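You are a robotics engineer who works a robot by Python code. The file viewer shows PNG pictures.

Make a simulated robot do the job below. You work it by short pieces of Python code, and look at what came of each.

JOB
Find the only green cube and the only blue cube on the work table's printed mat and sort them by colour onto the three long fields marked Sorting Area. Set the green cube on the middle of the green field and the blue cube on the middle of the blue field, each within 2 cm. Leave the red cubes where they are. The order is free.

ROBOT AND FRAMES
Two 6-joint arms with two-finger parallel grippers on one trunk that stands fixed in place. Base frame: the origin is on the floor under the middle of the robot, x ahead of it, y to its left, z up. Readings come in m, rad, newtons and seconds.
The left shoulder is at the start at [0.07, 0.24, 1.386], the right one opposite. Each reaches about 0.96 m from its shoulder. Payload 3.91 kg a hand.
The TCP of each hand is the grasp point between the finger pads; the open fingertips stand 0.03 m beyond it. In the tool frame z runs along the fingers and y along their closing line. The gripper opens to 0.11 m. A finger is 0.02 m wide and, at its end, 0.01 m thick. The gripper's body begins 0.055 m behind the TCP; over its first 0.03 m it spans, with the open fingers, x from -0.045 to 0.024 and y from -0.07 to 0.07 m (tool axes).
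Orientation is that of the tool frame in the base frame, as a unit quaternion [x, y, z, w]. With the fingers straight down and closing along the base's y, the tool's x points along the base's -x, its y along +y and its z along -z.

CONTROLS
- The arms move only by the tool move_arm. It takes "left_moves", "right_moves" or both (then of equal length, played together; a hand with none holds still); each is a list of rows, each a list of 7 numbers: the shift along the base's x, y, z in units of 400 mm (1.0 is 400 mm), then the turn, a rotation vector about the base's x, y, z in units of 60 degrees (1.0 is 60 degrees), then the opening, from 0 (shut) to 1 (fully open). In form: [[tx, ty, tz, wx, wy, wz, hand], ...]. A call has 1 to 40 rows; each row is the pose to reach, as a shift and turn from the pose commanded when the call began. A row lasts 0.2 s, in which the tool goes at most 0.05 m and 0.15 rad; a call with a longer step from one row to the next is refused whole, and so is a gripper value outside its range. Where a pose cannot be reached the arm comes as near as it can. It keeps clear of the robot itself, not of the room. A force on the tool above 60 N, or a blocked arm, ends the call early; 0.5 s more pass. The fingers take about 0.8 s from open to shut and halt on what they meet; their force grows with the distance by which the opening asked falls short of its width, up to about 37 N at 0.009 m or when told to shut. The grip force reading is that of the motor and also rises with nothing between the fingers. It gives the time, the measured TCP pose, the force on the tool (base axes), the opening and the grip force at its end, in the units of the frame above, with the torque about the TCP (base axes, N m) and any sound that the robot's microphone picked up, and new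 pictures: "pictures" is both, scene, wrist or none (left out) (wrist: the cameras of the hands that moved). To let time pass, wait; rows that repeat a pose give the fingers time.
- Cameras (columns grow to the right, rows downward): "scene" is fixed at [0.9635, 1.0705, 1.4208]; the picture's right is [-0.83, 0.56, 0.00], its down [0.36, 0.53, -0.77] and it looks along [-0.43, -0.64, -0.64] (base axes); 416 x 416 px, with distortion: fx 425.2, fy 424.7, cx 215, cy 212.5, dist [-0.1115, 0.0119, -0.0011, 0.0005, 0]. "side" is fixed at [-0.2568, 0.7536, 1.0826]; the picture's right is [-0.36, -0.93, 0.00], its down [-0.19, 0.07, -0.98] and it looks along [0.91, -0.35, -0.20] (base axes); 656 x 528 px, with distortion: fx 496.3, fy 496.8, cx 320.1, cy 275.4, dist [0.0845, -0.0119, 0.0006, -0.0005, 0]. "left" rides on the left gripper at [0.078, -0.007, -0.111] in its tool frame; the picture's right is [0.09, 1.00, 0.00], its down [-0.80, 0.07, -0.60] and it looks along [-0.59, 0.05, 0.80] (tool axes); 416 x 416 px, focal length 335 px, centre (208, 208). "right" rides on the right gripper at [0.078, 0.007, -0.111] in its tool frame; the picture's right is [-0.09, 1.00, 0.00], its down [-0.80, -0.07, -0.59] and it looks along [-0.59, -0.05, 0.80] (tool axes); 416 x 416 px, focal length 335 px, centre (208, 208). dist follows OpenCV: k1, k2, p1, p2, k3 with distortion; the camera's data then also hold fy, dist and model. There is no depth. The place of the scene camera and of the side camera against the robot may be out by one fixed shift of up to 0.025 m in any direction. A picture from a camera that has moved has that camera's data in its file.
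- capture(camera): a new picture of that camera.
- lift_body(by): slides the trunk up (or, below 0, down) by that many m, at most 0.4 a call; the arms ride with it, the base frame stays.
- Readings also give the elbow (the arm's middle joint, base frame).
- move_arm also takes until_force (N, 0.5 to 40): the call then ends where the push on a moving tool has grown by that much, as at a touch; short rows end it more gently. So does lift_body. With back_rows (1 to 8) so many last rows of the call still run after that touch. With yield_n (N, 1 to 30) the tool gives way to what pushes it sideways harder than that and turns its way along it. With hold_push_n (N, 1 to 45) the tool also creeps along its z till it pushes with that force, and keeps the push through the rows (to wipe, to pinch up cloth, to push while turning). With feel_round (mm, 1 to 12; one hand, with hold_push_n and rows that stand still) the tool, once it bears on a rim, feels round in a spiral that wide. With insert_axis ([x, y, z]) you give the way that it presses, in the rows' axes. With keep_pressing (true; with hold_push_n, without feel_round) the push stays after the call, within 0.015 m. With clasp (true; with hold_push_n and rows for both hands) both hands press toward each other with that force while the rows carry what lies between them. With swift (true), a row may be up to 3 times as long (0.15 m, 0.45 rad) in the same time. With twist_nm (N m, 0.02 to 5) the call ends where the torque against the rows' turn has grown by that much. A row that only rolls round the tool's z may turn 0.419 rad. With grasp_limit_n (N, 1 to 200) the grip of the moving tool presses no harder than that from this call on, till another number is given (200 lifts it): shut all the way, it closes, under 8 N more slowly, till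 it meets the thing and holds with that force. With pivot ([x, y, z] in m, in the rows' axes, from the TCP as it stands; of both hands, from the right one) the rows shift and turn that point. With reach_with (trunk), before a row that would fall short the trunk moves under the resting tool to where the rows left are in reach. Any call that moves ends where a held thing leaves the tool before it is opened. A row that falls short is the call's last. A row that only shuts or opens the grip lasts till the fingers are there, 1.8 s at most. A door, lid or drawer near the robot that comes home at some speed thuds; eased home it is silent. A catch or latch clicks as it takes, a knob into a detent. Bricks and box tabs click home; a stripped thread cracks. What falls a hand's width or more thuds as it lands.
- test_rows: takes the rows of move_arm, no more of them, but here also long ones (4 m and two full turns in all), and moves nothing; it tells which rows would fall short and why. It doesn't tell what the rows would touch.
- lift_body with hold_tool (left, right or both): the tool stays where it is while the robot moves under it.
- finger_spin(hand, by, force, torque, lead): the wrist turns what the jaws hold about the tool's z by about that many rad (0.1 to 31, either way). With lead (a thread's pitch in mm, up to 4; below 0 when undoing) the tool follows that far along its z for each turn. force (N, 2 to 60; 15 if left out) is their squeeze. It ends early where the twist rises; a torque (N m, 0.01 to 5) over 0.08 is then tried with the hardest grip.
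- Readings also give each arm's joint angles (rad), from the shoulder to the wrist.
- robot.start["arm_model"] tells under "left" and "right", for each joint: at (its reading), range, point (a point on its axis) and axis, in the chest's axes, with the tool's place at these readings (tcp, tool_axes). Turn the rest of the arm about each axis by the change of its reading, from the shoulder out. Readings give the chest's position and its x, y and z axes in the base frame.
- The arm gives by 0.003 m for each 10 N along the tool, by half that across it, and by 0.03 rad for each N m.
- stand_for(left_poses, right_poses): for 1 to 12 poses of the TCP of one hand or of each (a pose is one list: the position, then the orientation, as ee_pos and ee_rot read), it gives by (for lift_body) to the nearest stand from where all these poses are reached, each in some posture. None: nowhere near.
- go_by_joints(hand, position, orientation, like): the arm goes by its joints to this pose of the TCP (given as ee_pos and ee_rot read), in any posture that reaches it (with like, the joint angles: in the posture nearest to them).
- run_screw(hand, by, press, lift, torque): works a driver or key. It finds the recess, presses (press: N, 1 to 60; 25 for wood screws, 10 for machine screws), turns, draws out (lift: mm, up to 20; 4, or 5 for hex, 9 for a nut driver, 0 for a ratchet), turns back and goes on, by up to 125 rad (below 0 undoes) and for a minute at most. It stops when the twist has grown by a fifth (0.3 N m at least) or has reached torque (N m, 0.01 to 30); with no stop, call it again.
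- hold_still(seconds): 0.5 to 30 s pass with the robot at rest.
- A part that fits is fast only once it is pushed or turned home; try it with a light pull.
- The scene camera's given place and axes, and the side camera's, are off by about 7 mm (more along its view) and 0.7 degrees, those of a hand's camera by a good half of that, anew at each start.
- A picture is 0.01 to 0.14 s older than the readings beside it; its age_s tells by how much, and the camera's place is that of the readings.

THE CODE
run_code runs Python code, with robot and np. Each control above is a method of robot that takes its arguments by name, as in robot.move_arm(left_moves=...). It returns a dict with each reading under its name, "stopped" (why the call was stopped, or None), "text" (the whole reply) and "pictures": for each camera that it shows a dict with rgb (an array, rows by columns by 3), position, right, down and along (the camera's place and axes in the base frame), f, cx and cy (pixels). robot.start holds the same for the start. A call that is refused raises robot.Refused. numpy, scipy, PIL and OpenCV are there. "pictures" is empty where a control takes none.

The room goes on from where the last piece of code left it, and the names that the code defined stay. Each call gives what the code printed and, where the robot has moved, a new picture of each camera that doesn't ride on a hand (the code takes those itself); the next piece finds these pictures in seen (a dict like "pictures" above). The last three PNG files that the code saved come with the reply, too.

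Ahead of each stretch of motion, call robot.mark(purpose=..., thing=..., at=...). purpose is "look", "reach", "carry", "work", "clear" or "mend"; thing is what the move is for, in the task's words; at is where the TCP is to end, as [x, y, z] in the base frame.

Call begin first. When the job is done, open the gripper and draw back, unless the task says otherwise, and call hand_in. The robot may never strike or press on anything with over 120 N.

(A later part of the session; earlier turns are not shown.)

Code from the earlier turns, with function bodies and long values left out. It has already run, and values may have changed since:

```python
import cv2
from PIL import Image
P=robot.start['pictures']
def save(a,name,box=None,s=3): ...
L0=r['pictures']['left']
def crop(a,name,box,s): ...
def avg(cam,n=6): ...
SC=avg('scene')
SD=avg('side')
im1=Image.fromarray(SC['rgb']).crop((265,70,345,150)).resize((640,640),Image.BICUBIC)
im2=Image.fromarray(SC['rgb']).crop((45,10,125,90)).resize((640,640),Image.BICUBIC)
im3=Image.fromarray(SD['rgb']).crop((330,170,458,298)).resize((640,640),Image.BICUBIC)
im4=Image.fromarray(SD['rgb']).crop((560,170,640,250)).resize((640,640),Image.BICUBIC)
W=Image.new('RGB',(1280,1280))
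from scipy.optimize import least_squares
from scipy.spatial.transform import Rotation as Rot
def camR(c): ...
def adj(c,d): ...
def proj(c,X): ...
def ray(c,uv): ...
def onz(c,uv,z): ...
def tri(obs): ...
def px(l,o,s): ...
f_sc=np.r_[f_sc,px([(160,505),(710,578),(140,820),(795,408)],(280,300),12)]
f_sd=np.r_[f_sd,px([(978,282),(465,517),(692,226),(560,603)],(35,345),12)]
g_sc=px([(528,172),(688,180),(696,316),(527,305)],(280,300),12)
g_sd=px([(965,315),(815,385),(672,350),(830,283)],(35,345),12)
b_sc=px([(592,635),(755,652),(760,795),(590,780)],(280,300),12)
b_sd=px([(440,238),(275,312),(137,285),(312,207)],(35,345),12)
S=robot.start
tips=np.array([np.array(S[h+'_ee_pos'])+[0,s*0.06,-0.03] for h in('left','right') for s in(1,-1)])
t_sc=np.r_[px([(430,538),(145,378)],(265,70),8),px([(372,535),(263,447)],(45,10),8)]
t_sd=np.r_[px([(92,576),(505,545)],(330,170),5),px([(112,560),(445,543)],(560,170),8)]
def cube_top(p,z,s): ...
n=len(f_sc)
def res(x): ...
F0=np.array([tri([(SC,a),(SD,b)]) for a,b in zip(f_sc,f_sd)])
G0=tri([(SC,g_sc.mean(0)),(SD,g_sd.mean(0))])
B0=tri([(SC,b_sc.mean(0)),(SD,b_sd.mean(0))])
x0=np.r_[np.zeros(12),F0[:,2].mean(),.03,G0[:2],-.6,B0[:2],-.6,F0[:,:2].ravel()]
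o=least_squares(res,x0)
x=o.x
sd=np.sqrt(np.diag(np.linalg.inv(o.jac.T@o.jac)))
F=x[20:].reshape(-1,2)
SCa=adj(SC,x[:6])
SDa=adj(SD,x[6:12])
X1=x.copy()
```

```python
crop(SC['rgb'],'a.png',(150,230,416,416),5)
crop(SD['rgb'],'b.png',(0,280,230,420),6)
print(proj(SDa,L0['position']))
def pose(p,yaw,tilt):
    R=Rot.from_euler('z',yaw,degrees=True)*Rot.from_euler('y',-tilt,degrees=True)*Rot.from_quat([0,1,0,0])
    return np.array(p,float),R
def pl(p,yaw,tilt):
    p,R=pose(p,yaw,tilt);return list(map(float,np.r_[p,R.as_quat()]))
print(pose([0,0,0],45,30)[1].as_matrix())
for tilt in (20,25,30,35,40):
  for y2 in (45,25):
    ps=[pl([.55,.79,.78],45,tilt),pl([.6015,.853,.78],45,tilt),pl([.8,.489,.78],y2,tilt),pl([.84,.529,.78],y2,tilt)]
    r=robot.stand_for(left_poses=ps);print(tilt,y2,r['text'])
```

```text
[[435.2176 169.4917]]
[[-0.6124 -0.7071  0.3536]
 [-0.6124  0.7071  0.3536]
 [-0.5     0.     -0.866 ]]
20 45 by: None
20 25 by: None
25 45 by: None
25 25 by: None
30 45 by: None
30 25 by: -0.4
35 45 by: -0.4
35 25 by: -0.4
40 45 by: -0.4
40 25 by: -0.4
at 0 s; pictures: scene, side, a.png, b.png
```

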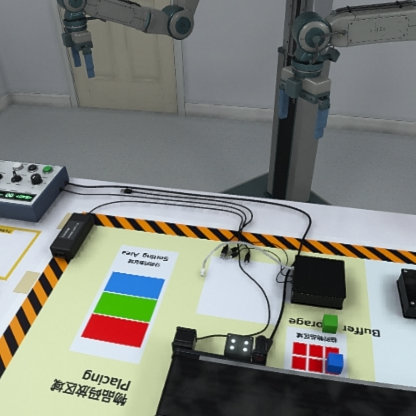

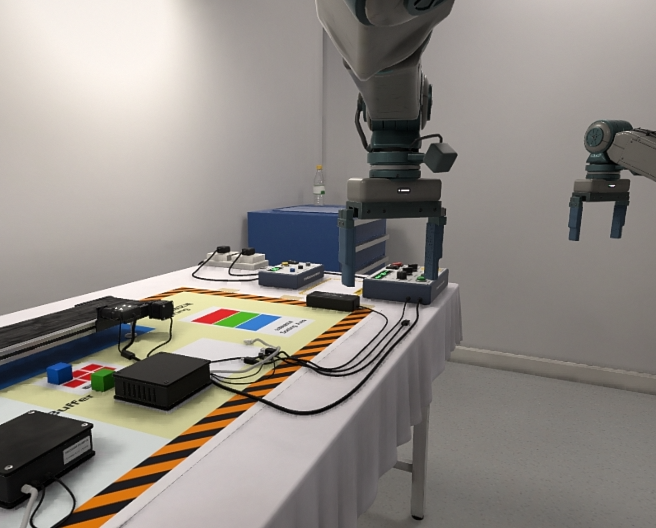

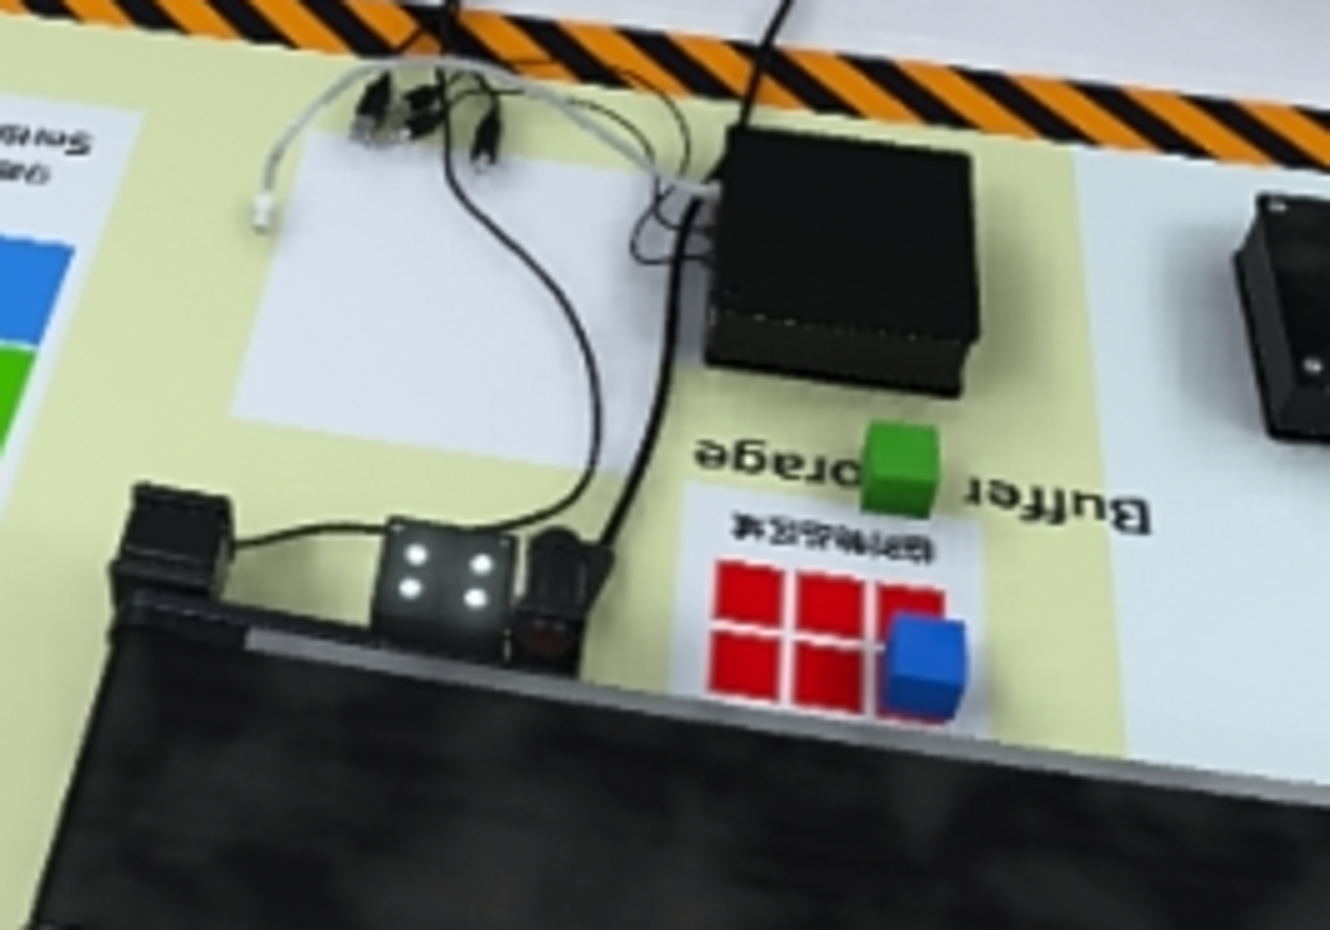

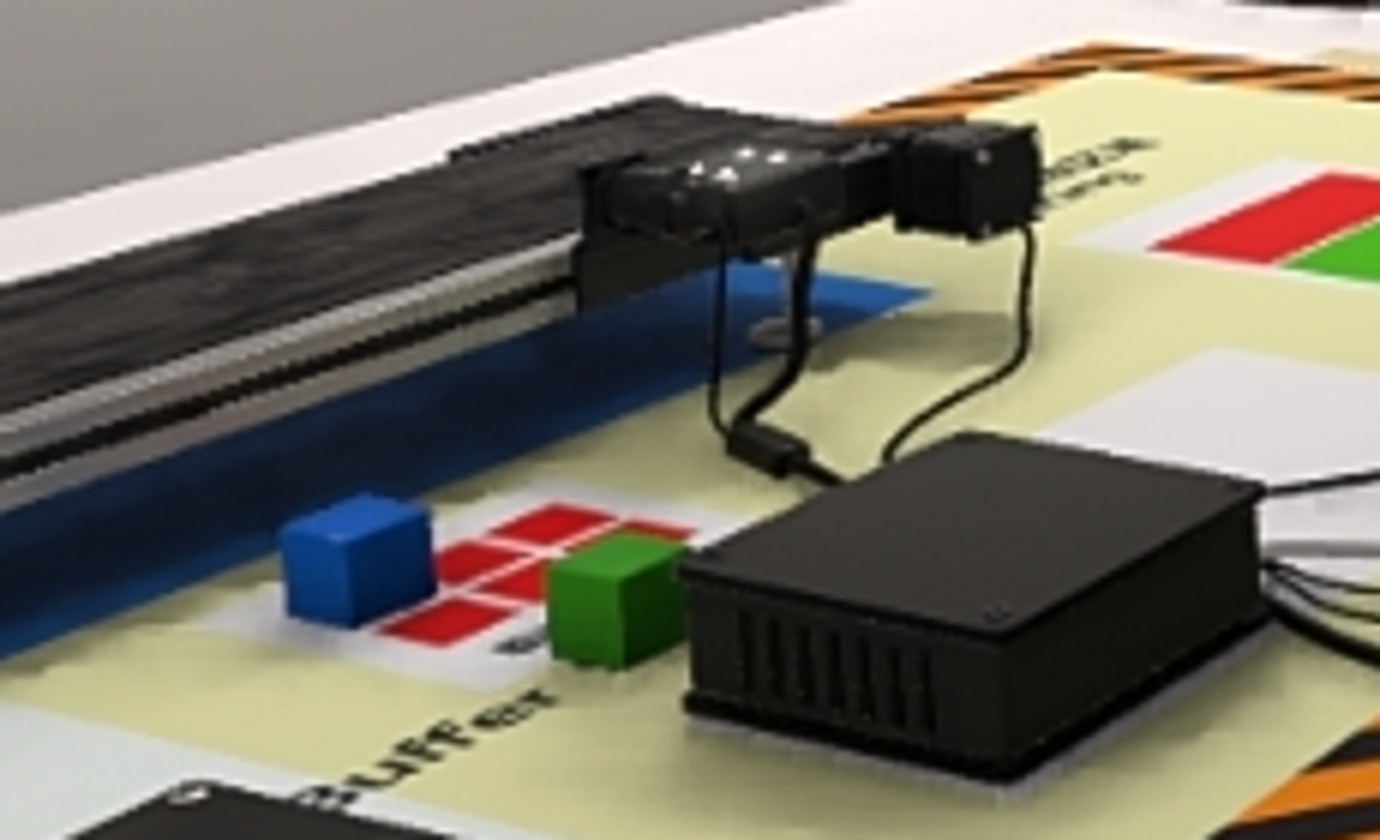

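```python
def uv(p): return np.array([(p[0]+p[1])/2**.5,(p[1]-p[0])/2**.5,p[2]])
def xy(u,v,z): return np.array([(u-v)/2**.5,(u+v)/2**.5,z])
pairs={'box1':((730,127),(1265,487)),'box2':((972,152),(1005,635)),'box3':((980,340),(678,562)),'box4':((708,308),(962,433)),
'led':((447,575),(737,163)),'motor1':((137,485),(1035,125)),'motor2':((230,492),(985,143)),'plug':((262,210),(6*(170+77),6*(295+46.5-280))),'sens':((580,665),(583,168))}
for k,(a,b) in pairs.items():
    p=tri([(SCa,px(a,(150,230),5)),(SDa,px(b,(0,280),6))]);print(k,p,uv(p))
for k,p in dict(g=[.5502,.7902,.7625],b=[.6015,.8534,.7625],bf=[.8002,.4887,.75],gf=[.8399,.5287,.75]).items():print(k,uv(p))
for q in((600,675),(1000,737),(1325,787)): print('rail',uv(onz(SCa,px(q,(150,230),5),.83)))
for q in((70,179),(220,192),(415,214)): print('edge',uv(onz(SCa,q,.75)))
print('right hand',uv(S['right_ee_pos']))
AM=S['arm_model']['left']
def fk(q,chest,AM=AM):
    T=np.eye(4);pts=[]
    for i in range(7):
        a=np.array(AM['axis'][i]);p=np.array(AM['point'][i]);pts.append(T[:3,:3]@p+T[:3,3])
        R=Rot.from_rotvec(a*(q[i]-AM['at'][i])).as_matrix();M=np.eye(4);M[:3,:3]=R;M[:3,3]=p-R@p;T=T@M
    return T[:3,:3]@AM['tcp']+T[:3,3]+chest,T[:3,:3]@np.array(AM['tool_axes']).T,np.array(pts)+chest
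idx=[0,1,3,4,5,6];rg=np.array(AM['range'])[idx]
def ik(p,R,chest,q0):
    def f(y):
        q=np.zeros(7);q[idx]=y;a,b,_=fk(q,chest)
        return np.r_[a-p,.3*Rot.from_matrix(b@R.as_matrix().T).as_rotvec()]
    o=least_squares(f,np.clip(np.array(q0)[idx],rg[:,0]+1e-4,rg[:,1]-1e-4),bounds=(rg[:,0],rg[:,1]));q=np.zeros(7);q[idx]=o.x
    return q,np.linalg.norm(o.fun)
ch0=np.array(S['chest position']);q0=np.array(S['left_joint angles'])
for dz in(-.2,-.25,-.3,-.35,-.4):
    q=q0.copy()
    for d in np.linspace(0,dz,10): q,e=ik(np.array(S['left_ee_pos']),Rot.from_quat(S['left_ee_rot']),ch0+[0,0,d],q)
    ch=ch0+[0,0,dz];print('dz',dz,q,round(e,4),fk(q,ch)[2][3])
    for tilt in(30,35,40):
        qq=q.copy()
        for p,y in(([.55,.79,.78],45),([.595,.847,.78],45),([.833,.522,.78],45),([.833,.525,.78],25)):
            qq,e=ik(*pose(p,y,tilt),ch,qq);print('  ',tilt,p,y,qq.round(2),round(e,4),fk(qq,ch)[2][3].round(2))
```

```text
box1 [0.5008 0.6386 0.7891] [0.8056 0.0974 0.7891]
box2 [0.4295 0.7069 0.7896] [0.8036 0.1962 0.7896]
box3 [0.5004 0.7761 0.7899] [0.9026 0.195  0.7899]
box4 [0.5729 0.7066 0.7886] [0.9048 0.0946 0.7886]
led [0.7391 0.7614 0.8261] [1.061  0.0158 0.8261]
motor1 [0.7996 0.669  0.8153] [ 1.0385 -0.0923  0.8153]
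motor2 [0.7753 0.6879 0.8159] [ 1.0347 -0.0618  0.8159]
plug [0.6691 0.5437 0.7559] [ 0.8576 -0.0887  0.7559]
sens [0.7265 0.8075 0.8301] [1.0847 0.0573 0.8301]
g [0.9478 0.1697 0.7625]
b [1.0288 0.1781 0.7625]
bf [ 0.9114 -0.2203  0.75  ]
gf [ 0.9677 -0.2201  0.75  ]
rail [1.0905 0.0671 0.83  ]
rail [1.092  0.1876 0.83  ]
rail [1.0946 0.2841 0.83  ]
edge [ 0.5815 -0.5235  0.75  ]
edge [ 0.5683 -0.1046  0.75  ]
edge [0.5708 0.389  0.75  ]
right hand [ 0.2546 -0.5924  0.9589]
dz -0.2 [-0.1197  1.5705  0.      2.3932  1.4914 -1.553   0.8255] 0.0354 [0.09   0.6513 1.1845]
   30 [0.55, 0.79, 0.78] 45 [ 0.27  0.95  0.    1.09  0.67 -1.08  0.46] 0.0 [0.15 0.57 0.96]
   30 [0.595, 0.847, 0.78] 45 [ 0.67  0.85  0.    0.61  0.56 -0.98  0.14] 0.0 [0.25 0.55 0.99]
   30 [0.833, 0.522, 0.78] 45 [ 1.08  0.28  0.    0.31 -0.17 -0.97  0.63] 0.0 [0.43 0.36 1.02]
   30 [0.833, 0.525, 0.78] 25 [ 1.    0.33  0.    0.46  0.1  -0.97  0.17] 0.0 [0.41 0.38 0.99]
   35 [0.55, 0.79, 0.78] 45 [ 0.21  0.96  0.    1.15  0.63 -0.99  0.54] 0.0 [0.14 0.58 0.96]
   35 [0.595, 0.847, 0.78] 45 [ 0.58  0.86  0.    0.7   0.57 -0.91  0.21] 0.0 [0.23 0.55 0.97]
   35 [0.833, 0.522, 0.78] 45 [ 0.99  0.28  0.    0.47 -0.21 -0.97  0.67] 0.0 [0.41 0.35 0.99]
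   35 [0.833, 0.525, 0.78] 25 [ 0.92  0.34  0.    0.59  0.09 -0.93  0.2 ] 0.0 [0.39 0.38 0.97]
   40 [0.55, 0.79, 0.78] 45 [ 0.16  0.96  0.    1.19  0.57 -0.91  0.62] 0.0 [0.13 0.58 0.96]
   40 [0.595, 0.847, 0.78] 45 [ 0.5   0.87  0.    0.78  0.55 -0.83  0.29] 0.0 [0.22 0.55 0.96]
   40 [0.833, 0.522, 0.78] 45 [ 0.93  0.27  0.    0.56 -0.27 -0.94  0.71] 0.0 [0.4  0.35 0.97]
   40 [0.833, 0.525, 0.78] 25 [ 0.86  0.34  0.    0.68  0.07 -0.88  0.23] 0.0 [0.38 0.38 0.95]
dz -0.25 [ 0.0746  1.5705  0.      2.3952  1.6343 -1.6858  0.8265] 0.0361 [0.0901 0.6513 1.1384]
   30 [0.55, 0.79, 0.78] 45 [ 0.27  1.02  0.    1.18  0.72 -1.16  0.5 ] 0.0 [0.15 0.59 0.94]
   30 [0.595, 0.847, 0.78] 45 [ 0.65  0.9   0.    0.74  0.58 -1.1   0.19] 0.0 [0.24 0.56 0.95]
   30 [0.833, 0.522, 0.78] 45 [ 1.04  0.3   0.    0.54 -0.13 -1.15  0.59] 0.0 [0.42 0.36 0.95]
   30 [0.833, 0.525, 0.78] 25 [ 0.98  0.35  0.    0.63  0.11 -1.12  0.17] 0.0 [0.4  0.38 0.94]
   35 [0.55, 0.79, 0.78] 45 [ 0.2   1.03  0.    1.23  0.69 -1.07  0.57] 0.0 [0.13 0.59 0.94]
   35 [0.595, 0.847, 0.78] 45 [ 0.56  0.91  0.    0.83  0.59 -1.02  0.26] 0.0 [0.22 0.57 0.94]
   35 [0.833, 0.522, 0.78] 45 [ 0.97  0.29  0.    0.64 -0.18 -1.12  0.62] 0.0 [0.41 0.36 0.93]
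   35 [0.833, 0.525, 0.78] 25 [ 0.91  0.35  0.    0.73  0.1  -1.07  0.2 ] 0.0 [0.39 0.38 0.92]
   40 [0.55, 0.79, 0.78] 45 [ 0.14  1.05  0.    1.28  0.63 -0.98  0.66] 0.0 [0.12 0.6  0.94]
   40 [0.595, 0.847, 0.78] 45 [ 0.49  0.92  0.    0.9   0.57 -0.93  0.33] 0.0 [0.2  0.57 0.93]
   40 [0.833, 0.522, 0.78] 45 [ 0.92  0.28  0.    0.72 -0.23 -1.08  0.66] 0.0 [0.4  0.36 0.91]
   40 [0.833, 0.525, 0.78] 25 [ 0.86  0.35  0.    0.81  0.08 -1.01  0.23] 0.0 [0.37 0.38 0.9 ]
dz -0.3 [ 0.2651  1.5705  0.      2.3771  1.7725 -1.8073  0.8258] 0.0308 [0.0894 0.6513 1.0922]
   30 [0.55, 0.79, 0.78] 45 [ 0.29  1.08  0.    1.24  0.77 -1.24  0.52] 0.0 [0.14 0.6  0.91]
   30 [0.595, 0.847, 0.78] 45 [ 0.66  0.94  0.    0.83  0.59 -1.2   0.22] 0.0 [0.24 0.57 0.91]
   30 [0.833, 0.522, 0.78] 45 [ 1.04  0.31  0.    0.66 -0.12 -1.28  0.56] 0.0 [0.42 0.37 0.91]
   30 [0.833, 0.525, 0.78] 25 [ 1.    0.36  0.    0.73  0.11 -1.24  0.17] 0.0 [0.4  0.39 0.9 ]
   35 [0.55, 0.79, 0.78] 45 [ 0.21  1.11  0.    1.3   0.74 -1.14  0.6 ] 0.0 [0.13 0.61 0.91]
   35 [0.595, 0.847, 0.78] 45 [ 0.58  0.96  0.    0.91  0.6  -1.12  0.28] 0.0 [0.22 0.58 0.9 ]
   35 [0.833, 0.522, 0.78] 45 [ 0.99  0.3   0.    0.75 -0.16 -1.24  0.59] 0.0 [0.41 0.36 0.89]
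   35 [0.833, 0.525, 0.78] 25 [ 0.94  0.36  0.    0.83  0.1  -1.19  0.2 ] 0.0 [0.39 0.39 0.88]
   40 [0.55, 0.79, 0.78] 45 [ 0.14  1.13  0.    1.34  0.69 -1.05  0.69] 0.0 [0.11 0.61 0.92]
   40 [0.595, 0.847, 0.78] 45 [ 0.5   0.98  0.    0.98  0.6  -1.03  0.35] 0.0 [0.2  0.58 0.89]
   40 [0.833, 0.522, 0.78] 45 [ 0.94  0.29  0.    0.82 -0.21 -1.19  0.62] 0.0 [0.4  0.36 0.87]
   40 [0.833, 0.525, 0.78] 25 [ 0.88  0.37  0.    0.9   0.09 -1.13  0.22] 0.0 [0.38 0.39 0.86]
dz -0.35 [ 0.4418  1.5705  0.      2.3416  1.8965 -1.9165  0.8238] 0.0197 [0.0882 0.6513 1.0455]
   30 [0.55, 0.79, 0.78] 45 [ 0.33  1.14  0.    1.29  0.81 -1.32  0.53] 0.0 [0.15 0.61 0.88]
   30 [0.595, 0.847, 0.78] 45 [ 0.71  0.97  0.    0.89  0.59 -1.3   0.22] 0.0 [0.24 0.58 0.87]
   30 [0.833, 0.522, 0.78] 45 [ 1.08  0.31  0.    0.73 -0.12 -1.38  0.54] 0.0 [0.42 0.37 0.87]
   30 [0.833, 0.525, 0.78] 25 [ 1.04  0.37  0.    0.8   0.11 -1.35  0.17] 0.0 [0.41 0.39 0.86]
   35 [0.55, 0.79, 0.78] 45 [ 0.24  1.18  0.    1.34  0.8  -1.21  0.61] 0.0 [0.13 0.62 0.89]
   35 [0.595, 0.847, 0.78] 45 [ 0.62  1.    0.    0.97  0.61 -1.21  0.29] 0.0 [0.22 0.59 0.87]
   35 [0.833, 0.522, 0.78] 45 [ 1.02  0.31  0.    0.82 -0.16 -1.34  0.56] 0.0 [0.41 0.37 0.85]
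   35 [0.833, 0.525, 0.78] 25 [ 0.98  0.37  0.    0.89  0.1  -1.29  0.19] 0.0 [0.4  0.39 0.84]
   40 [0.55, 0.79, 0.78] 45 [ 0.16  1.21  0.    1.39  0.76 -1.11  0.7 ] 0.0 [0.11 0.63 0.9 ]
   40 [0.595, 0.847, 0.78] 45 [ 0.53  1.02  0.    1.04  0.62 -1.12  0.36] 0.0 [0.2  0.59 0.86]
   40 [0.833, 0.522, 0.78] 45 [ 0.97  0.3   0.    0.89 -0.2  -1.29  0.58] 0.0 [0.41 0.36 0.83]
   40 [0.833, 0.525, 0.78] 25 [ 0.92  0.38  0.    0.96  0.09 -1.23  0.21] 0.0 [0.39 0.39 0.82]
dz -0.4 [ 0.5951  1.5756  0.      2.2937  2.0011 -2.0071  0.8183] 0.0031 [0.0855 0.6513 0.9999]
   30 [0.55, 0.79, 0.78] 45 [ 0.4   1.17  0.    1.31  0.83 -1.41  0.52] 0.0 [0.15 0.62 0.85]
   30 [0.595, 0.847, 0.78] 45 [ 0.78  0.99  0.    0.92  0.57 -1.39  0.21] 0.0 [0.24 0.58 0.84]
   30 [0.833, 0.522, 0.78] 45 [ 1.13  0.32  0.    0.77 -0.12 -1.46  0.51] 0.0 [0.43 0.37 0.84]
   30 [0.833, 0.525, 0.78] 25 [ 1.09  0.37  0.    0.83  0.1  -1.43  0.16] 0.0 [0.42 0.39 0.83]
   35 [0.55, 0.79, 0.78] 45 [ 0.3   1.22  0.    1.37  0.83 -1.29  0.6 ] 0.0 [0.13 0.63 0.86]
   35 [0.595, 0.847, 0.78] 45 [ 0.69  1.02  0.    1.    0.6  -1.31  0.28] 0.0 [0.22 0.59 0.83]
   35 [0.833, 0.522, 0.78] 45 [ 1.08  0.31  0.    0.86 -0.16 -1.43  0.53] 0.0 [0.42 0.37 0.82]
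   35 [0.833, 0.525, 0.78] 25 [ 1.03  0.38  0.    0.93  0.1  -1.38  0.18] 0.0 [0.41 0.39 0.81]
   40 [0.55, 0.79, 0.78] 45 [ 0.2   1.28  0.    1.42  0.82 -1.17  0.7 ] 0.0 [0.11 0.63 0.87]
   40 [0.595, 0.847, 0.78] 45 [ 0.6   1.05  0.    1.07  0.62 -1.22  0.34] 0.0 [0.2  0.6  0.83]
   40 [0.833, 0.522, 0.78] 45 [ 1.03  0.31  0.    0.93 -0.2  -1.38  0.55] 0.0 [0.42 0.37 0.8 ]
   40 [0.833, 0.525, 0.78] 25 [ 0.98  0.38  0.    1.    0.09 -1.32  0.2 ] 0.0 [0.4  0.39 0.79]
at 0 s; pictures: none, as the robot has not moved
```

```python
from scipy.interpolate import CubicSpline
cmd=dict(p=np.array(S['left_ee_pos'],float),R=Rot.from_quat(S['left_ee_rot']),g=1.0)
def bez(P,t):
    P=[np.array(p,float) for p in P]
    while len(P)>1: P=[a*(1-t)+b*t for a,b in zip(P,P[1:])]
    return P[0]
def plan(ctrl,R=None,g=None,n=10):
    R=cmd['R'] if R is None else R; g=cmd['g'] if g is None else g
    pts=np.array([bez([cmd['p']]+list(ctrl),t) for t in np.linspace(0,1,300)])
    s=np.r_[0,np.cumsum(np.linalg.norm(np.diff(pts,axis=0),axis=1))]+np.linspace(0,1e-9,300);s/=s[-1]
    w=(R*cmd['R'].inv()).as_rotvec();rows=[]
    for i in range(1,n+1):
        a=.5-.5*np.cos(np.pi*i/n)
        p=np.array([np.interp(a,s,pts[:,k]) for k in range(3)])
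        rows.append([float(v) for v in np.r_[(p-cmd['p'])/.4,w*a/(np.pi/3),cmd['g']+(g-cmd['g'])*a]])
    return rows
def show(r):
    print('stopped',r['stopped'],*[f"\n {k}: {r[k]}" for k in r if k.startswith('left_') or k in('clock','chest position','right_ee_pos') or 'sound' in k])
def go(rows,**kw):
    r=robot.move_arm(left_moves=rows,**kw);l=np.array(rows[-1])
    cmd['p']=cmd['p']+l[:3]*.4;cmd['R']=Rot.from_rotvec(l[3:6]*np.pi/3)*cmd['R'];cmd['g']=l[6]
    show(r);print(' cmd',cmd['p'],'rot err',(Rot.from_quat(r['left_ee_rot'])*cmd['R'].inv()).as_rotvec());return r
RG=pose([0,0,0],45,30)[1];ZT=RG.as_matrix()[:,2]
gg=xy(.9478-.011,.1697,.7845);hov=gg-ZT*.09
rows=plan([hov+[-.06,-.08,.06],hov],RG,.55,14)
print(robot.test_rows(left_moves=rows)['text'])
for y in(45,40,35):
  for z in(.784,.85):
    print(y,z,robot.stand_for(left_poses=[pl(xy(.9677-.011,-.22,z),y,30)])['text'])
print(robot.test_rows(left_moves=plan([xy(.9677-.011,-.22,.784)],RG,.55,10))['text'])
q=q0.copy()
for l in rows:
    l=np.array(l);q,e=ik(cmd['p']+l[:3]*.4,Rot.from_rotvec(l[3:6]*np.pi/3)*cmd['R'],ch0,q);print(q.round(2),round(e,4),uv(cmd['p']+l[:3]*.4))
```

```text
every row is in reach
45 0.784 by: -0.4
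45 0.85 by: -0.3
40 0.784 by: -0.4
40 0.85 by: -0.3
35 0.784 by: -0.4
35 0.85 by: -0.3
left hand would fall short: row 8, 9, 10 (row 8: joint 3 at its end (1 is at the shoulder); short by 0.029 m and 0.052 rad; the last pose is in reach with the trunk moved by -0.2 m; with reach_with the robot looks for a place from which the rows are in reach)
[-0.45  1.09  0.    2.19  0.93 -1.46  0.56] 0.0 [0.5331 0.0809 0.966 ]
[-0.46  1.13  0.    2.16  0.94 -1.4   0.58] 0.0 [0.5468 0.0848 0.9637]
[-0.48  1.17  0.    2.12  0.95 -1.33  0.61] 0.0 [0.5688 0.0911 0.9598]
[-0.48  1.2   0.    2.05  0.95 -1.25  0.63] 0.0 [0.5981 0.0993 0.9543]
[-0.47  1.21  0.    1.97  0.94 -1.18  0.65] 0.0 [0.6332 0.109  0.9473]
[-0.43  1.19  0.    1.87  0.92 -1.14  0.65] 0.0 [0.6722 0.1196 0.9388]
[-0.36  1.13  0.    1.76  0.88 -1.12  0.64] 0.0 [0.7131 0.1304 0.9289]
[-0.27  1.07  0.    1.64  0.83 -1.09  0.62] 0.0 [0.7539 0.1407 0.9178]
[-0.18  1.01  0.    1.51  0.77 -1.06  0.6 ] 0.0 [0.7923 0.1499 0.9059]
[-0.09  0.95  0.    1.39  0.71 -1.02  0.58] 0.0 [0.8264 0.1576 0.8936]
[-0.01  0.9   0.    1.27  0.66 -0.98  0.56] 0.0 [0.8545 0.1633 0.8819]
[ 0.06  0.86  0.    1.17  0.62 -0.93  0.55] 0.0 [0.8751 0.1671 0.8718]
[ 0.1   0.84  0.    1.1   0.59 -0.9   0.54] 0.0 [0.8876 0.1691 0.8649]
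[ 0.12  0.83  0.    1.08  0.59 -0.89  0.54] 0.0 [0.8918 0.1697 0.8624]
at 0 s; pictures: scene, side
```

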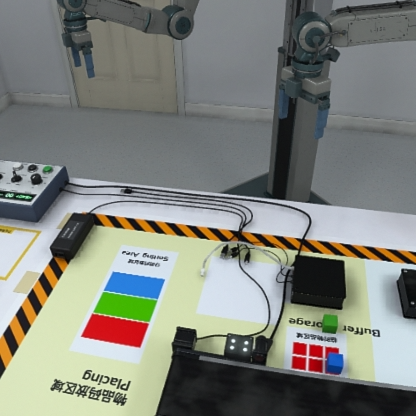

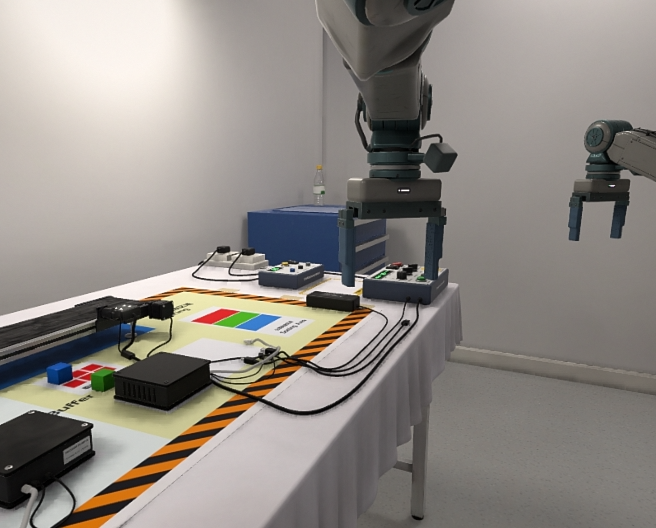

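```python
robot.mark(purpose='reach',thing='green cube',at=[float(v) for v in gg])
r=go(rows,pictures='none')
if r['stopped'] is None:
    r=robot.lift_body(by=-0.26,hold_tool='left');print(r['text'])
L1=avg('left',4);save(L1['rgb'],'a.png',s=3)
```

```text
stopped None 
 clock: 4.2 
 left_ee_pos: [0.5098, 0.7506, 0.8644] 
 left_ee_rot: [-0.369, 0.892, 0.1, 0.24] 
 left_wrist_force: [-0.8, 0.6, 0.3] 
 left_ft_torque: [0.01, 0.02, 0.02] 
 left_gripper_width: 0.06 
 left_gripper_force: 0.1 
 left_joint angles: [0.099, 0.846, 0.0, 1.105, 0.588, -0.894, 0.559] 
 left_elbow: [0.1181, 0.5485, 1.1177] 
 right_ee_pos: [0.5993, -0.2387, 0.9589] 
 chest position: [0.0031, 0.0021, 1.3863]
 cmd [0.5106 0.7506 0.8624] rot err [ 0.0027 -0.0009 -0.0006]
clock: 8.6
left_ee_pos: [0.5107, 0.7495, 0.8633]
left_ee_rot: [-0.369, 0.892, 0.1, 0.24]
left_wrist_force: [0.2, 0.3, -0.8]
left_ft_torque: [-0.01, 0.0, 0.02]
left_gripper_width: 0.06
left_gripper_force: 0.0
left_joint angles: [-0.11, 1.449, 0.0, 1.532, 1.054, -1.086, 0.867]
left_elbow: [0.0837, 0.6466, 1.0743]
right_ee_pos: [0.5995, -0.2384, 0.7001]
right_ee_rot: [0.0, 1.0, -0.001, -0.001]
right_wrist_force: [-0.2, 0.2, 0.1]
right_ft_torque: [0.05, -0.02, 0.01]
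right_gripper_width: 0.1101
right_gripper_force: 0.1
right_joint angles: [0.433, 0.002, 0.0, 1.555, 0.002, -1.988, 0.0]
right_elbow: [0.2586, -0.2388, 0.76]
trunk travel left (down, up): [-0.621, 0.319]
chest position: [0.0035, 0.002, 1.1259]
chest axes: [[1.0, 0.0, -0.0025], [0.0, 1.0, -0.0018], [0.0025, 0.0018, 1.0]]
at 9 s; pictures: scene, side, a.png
```

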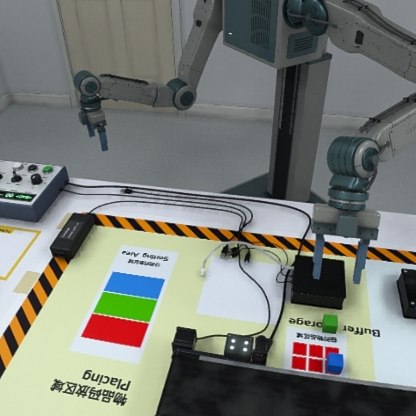

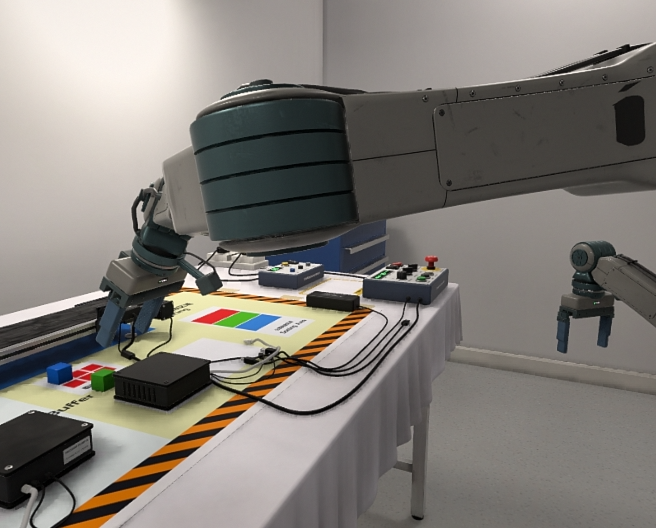

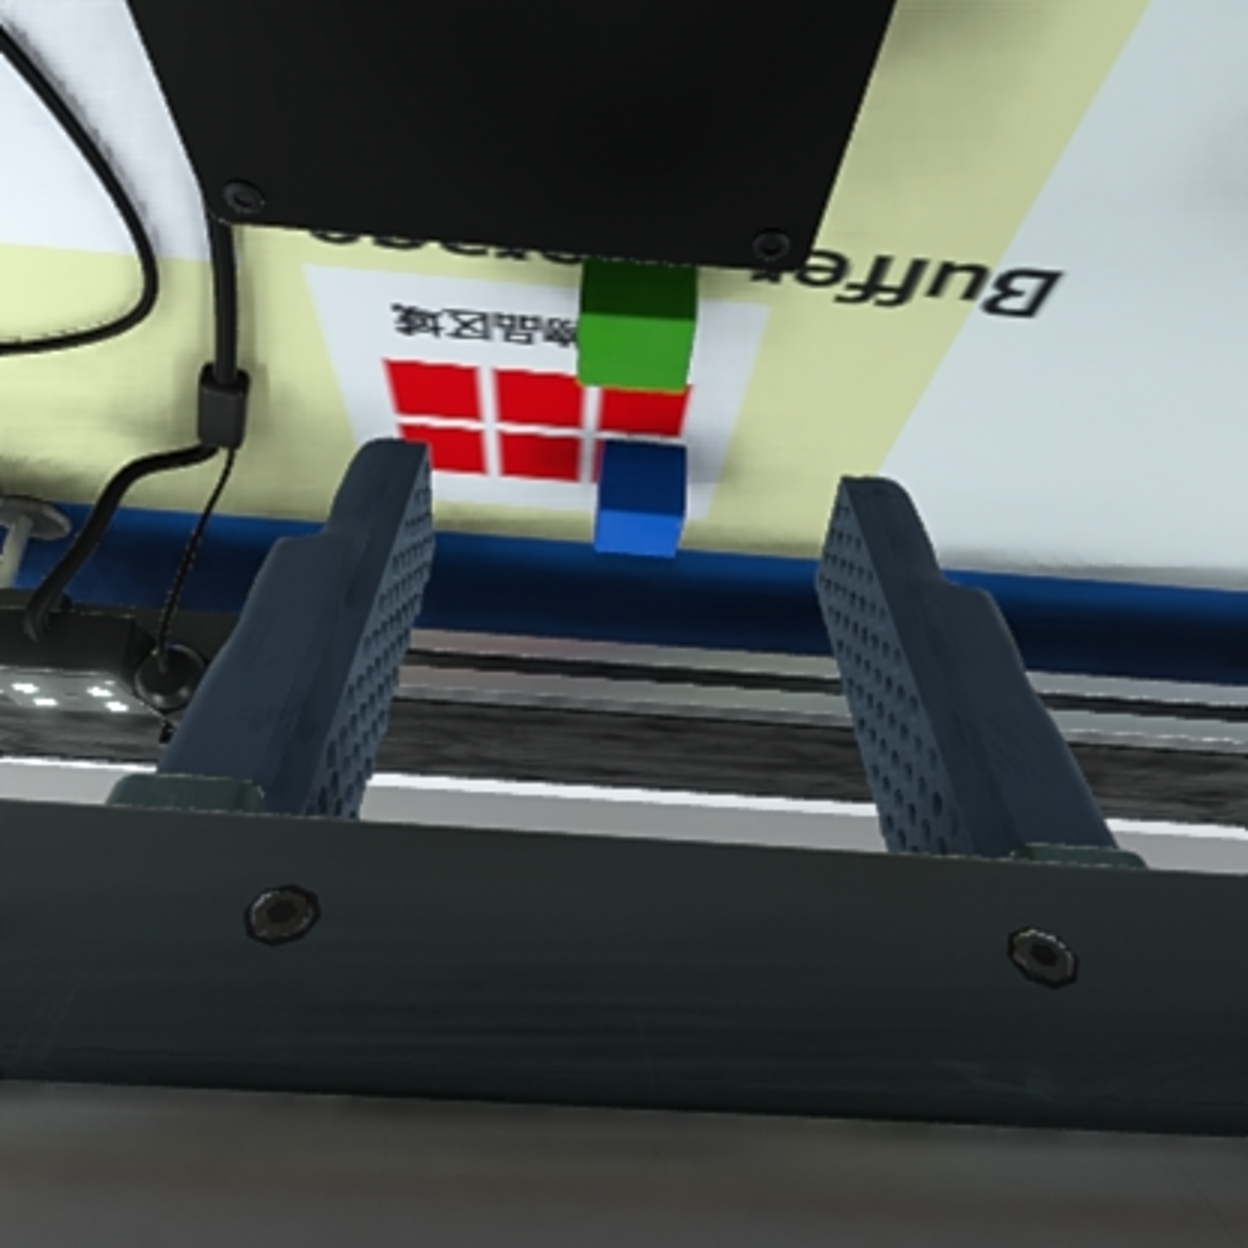

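```python
R1=r
SC1=avg('scene',4);SD1=avg('side',4)
def fingers(r):
    p=np.array(r['left_ee_pos']);R=Rot.from_quat(r['left_ee_rot']);w=r['left_gripper_width']/2
    return [p+R.apply([[.01,s*w,.03],[-.01,s*w,.03],[-.01,s*(w+.01),.03],[.01,s*(w+.01),.03]]) for s in(1,-1)]
def overlay(img,c,polys,name,box,s):
    im=np.array(Image.fromarray(img).crop(box).resize(((box[2]-box[0])*s,(box[3]-box[1])*s),Image.BICUBIC))
    for P_ in polys:
        q=((proj(c,P_)-box[:2])*s).round().astype(np.int32)
        if len(q)==1: cv2.drawMarker(im,tuple(map(int,q[0])),(255,255,0),cv2.MARKER_CROSS,12)
        else: cv2.polylines(im,[q],True,(255,255,0),1)
    Image.fromarray(im).save(name)
polys=fingers(R1)+[cube_top(X1[14:17],X1[12],X1[13]),cube_top(X1[17:20],X1[12],X1[13])]+[np.r_[f,X1[12]][None] for f in F[16:]]
overlay(SC1['rgb'],SCa,polys,'a.png',(290,240,380,380),8)
overlay(SD1['rgb'],SDa,polys,'b.png',(35,290,185,400),8)
overlay(L1['rgb'],L1,polys,'c.png',(100,70,320,220),6)
for y in(45,35):
  for z in(.784,.87):
    print(y,z,robot.test_rows(left_moves=plan([xy(.9677-.008,-.22,z)],pose([0,0,0],y,30)[1],.55,10))['text'])
```

```text
45 0.784 every row is in reach
45 0.87 every row is in reach
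35 0.784 every row is in reach
35 0.87 every row is in reach
at 9 s; pictures: scene, side, a.png, b.png, c.png
```

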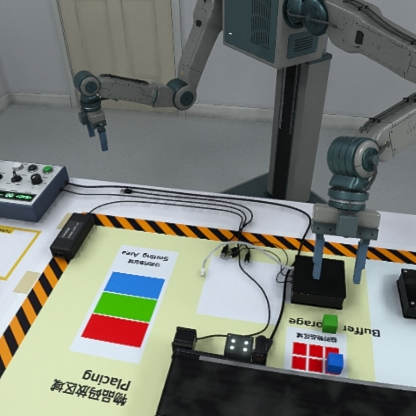

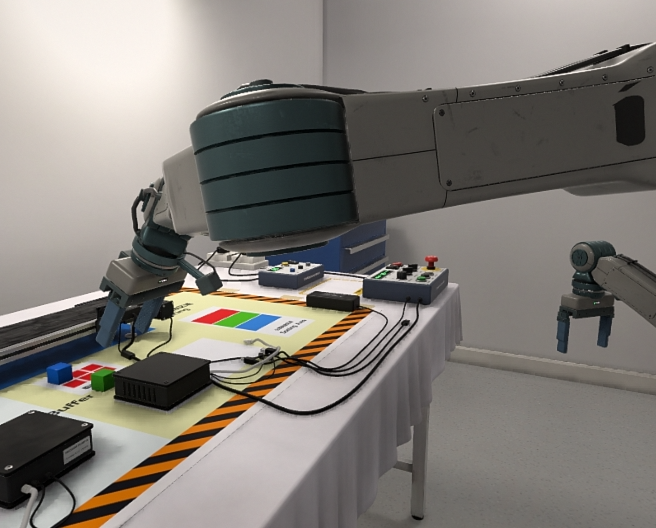

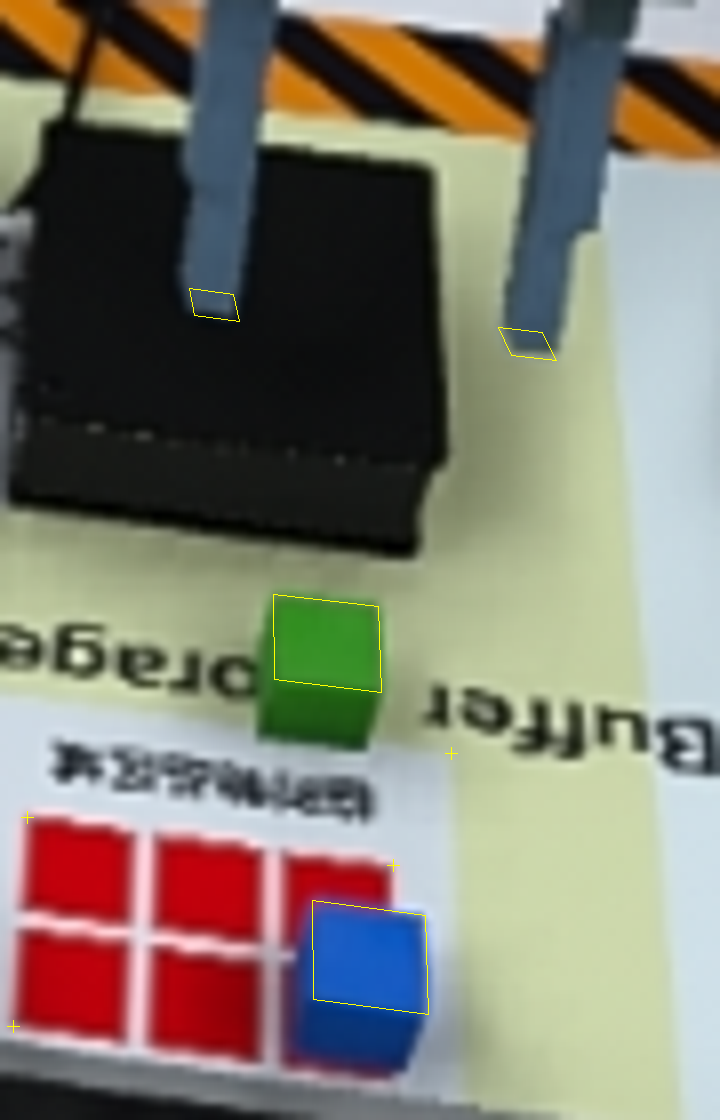

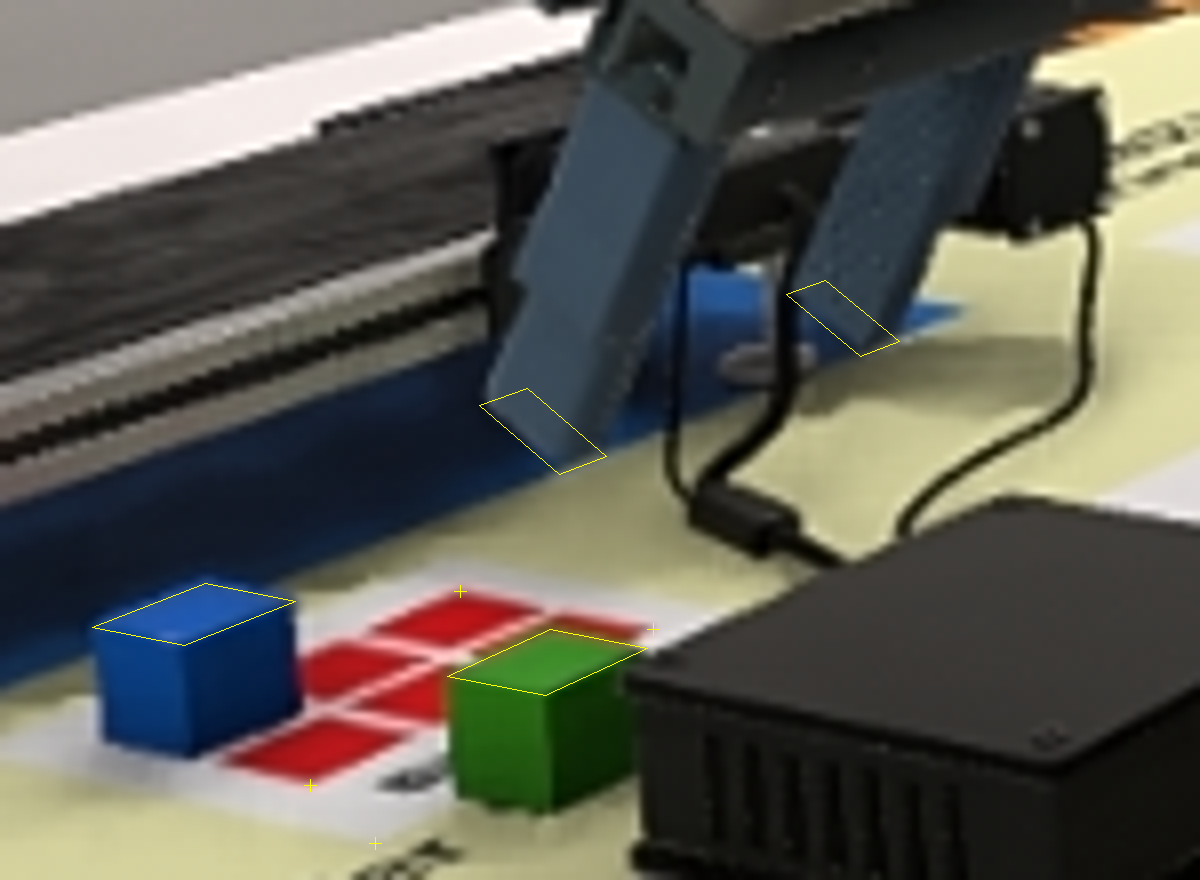

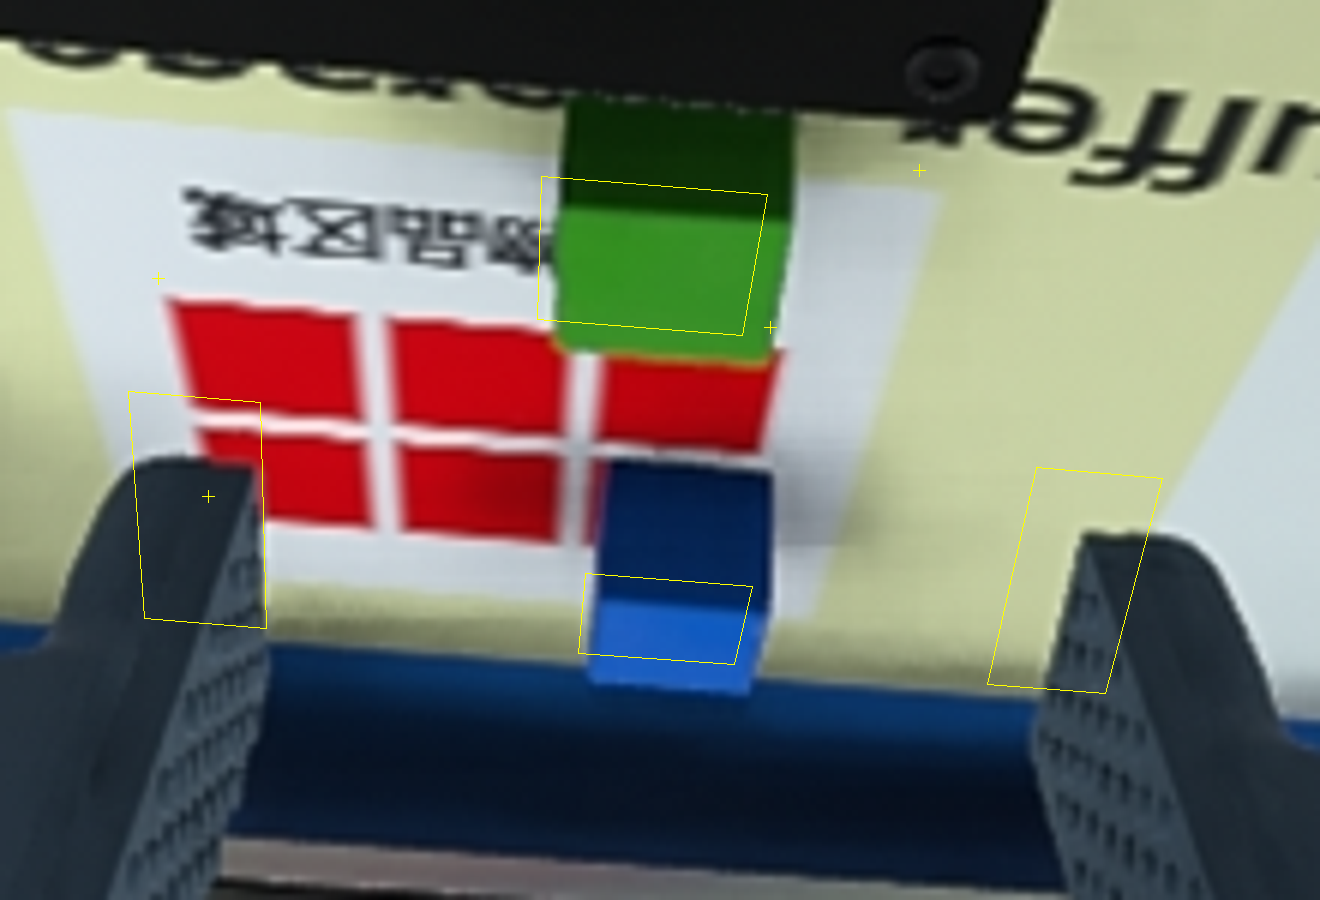

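```python
gg=xy(.9478-.0105,.1697,.784)
robot.mark(purpose='reach',thing='green cube',at=[float(v) for v in gg])
r=go(plan([gg],n=7),pictures='none')
if r['stopped'] is None and np.linalg.norm(r['left_wrist_force'])<5 and np.linalg.norm(np.array(r['left_ee_pos'])-gg)<.004:
    r=go([[0,0,0,0,0,0,0.]],grasp_limit_n=15,pictures='none')
RGg=r
L2=avg('left',2);save(L2['rgb'],'a.png',s=2)
crop(avg('side',3)['rgb'],'b.png',(35,290,185,400),8)
```

```text
stopped None 
 clock: 10.6 
 left_ee_pos: [0.5416, 0.7811, 0.7859] 
 left_ee_rot: [-0.369, 0.892, 0.1, 0.24] 
 left_wrist_force: [-0.4, -0.4, -0.2] 
 left_ft_torque: [-0.03, 0.0, 0.0] 
 left_gripper_width: 0.06 
 left_gripper_force: 0.2 
 left_joint angles: [0.206, 1.08, 0.0, 1.269, 0.77, -1.173, 0.567] 
 left_elbow: [0.1299, 0.5998, 0.9427] 
 right_ee_pos: [0.5993, -0.2385, 0.6996] 
 chest position: [0.0035, 0.0019, 1.1259]
 cmd [0.5428 0.7828 0.784 ] rot err [ 0.0027 -0.0009 -0.0006]
stopped None 
 clock: 13.2 
 left_ee_pos: [0.5418, 0.7822, 0.7847] 
 left_ee_rot: [-0.369, 0.893, 0.1, 0.238] 
 left_wrist_force: [0.0, 0.5, 0.4] 
 left_mean force: [-0.13, 0.03, -0.04] 
 left_ft_torque: [0.03, 0.0, -0.04] 
 left_gripper_width: 0.0243 
 left_gripper_force: 13.0 
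 left_joint angles: [0.213, 1.077, 0.0, 1.262, 0.768, -1.178, 0.56] 
 left_elbow: [0.1331, 0.6007, 0.9397] 
 right_ee_pos: [0.5984, -0.2397, 0.6988] 
 chest position: [0.0036, 0.002, 1.1259]
 cmd [0.5428 0.7828 0.784 ] rot err [ 0.0011  0.0031 -0.0009]
at 13 s; pictures: scene, side, a.png, b.png
```

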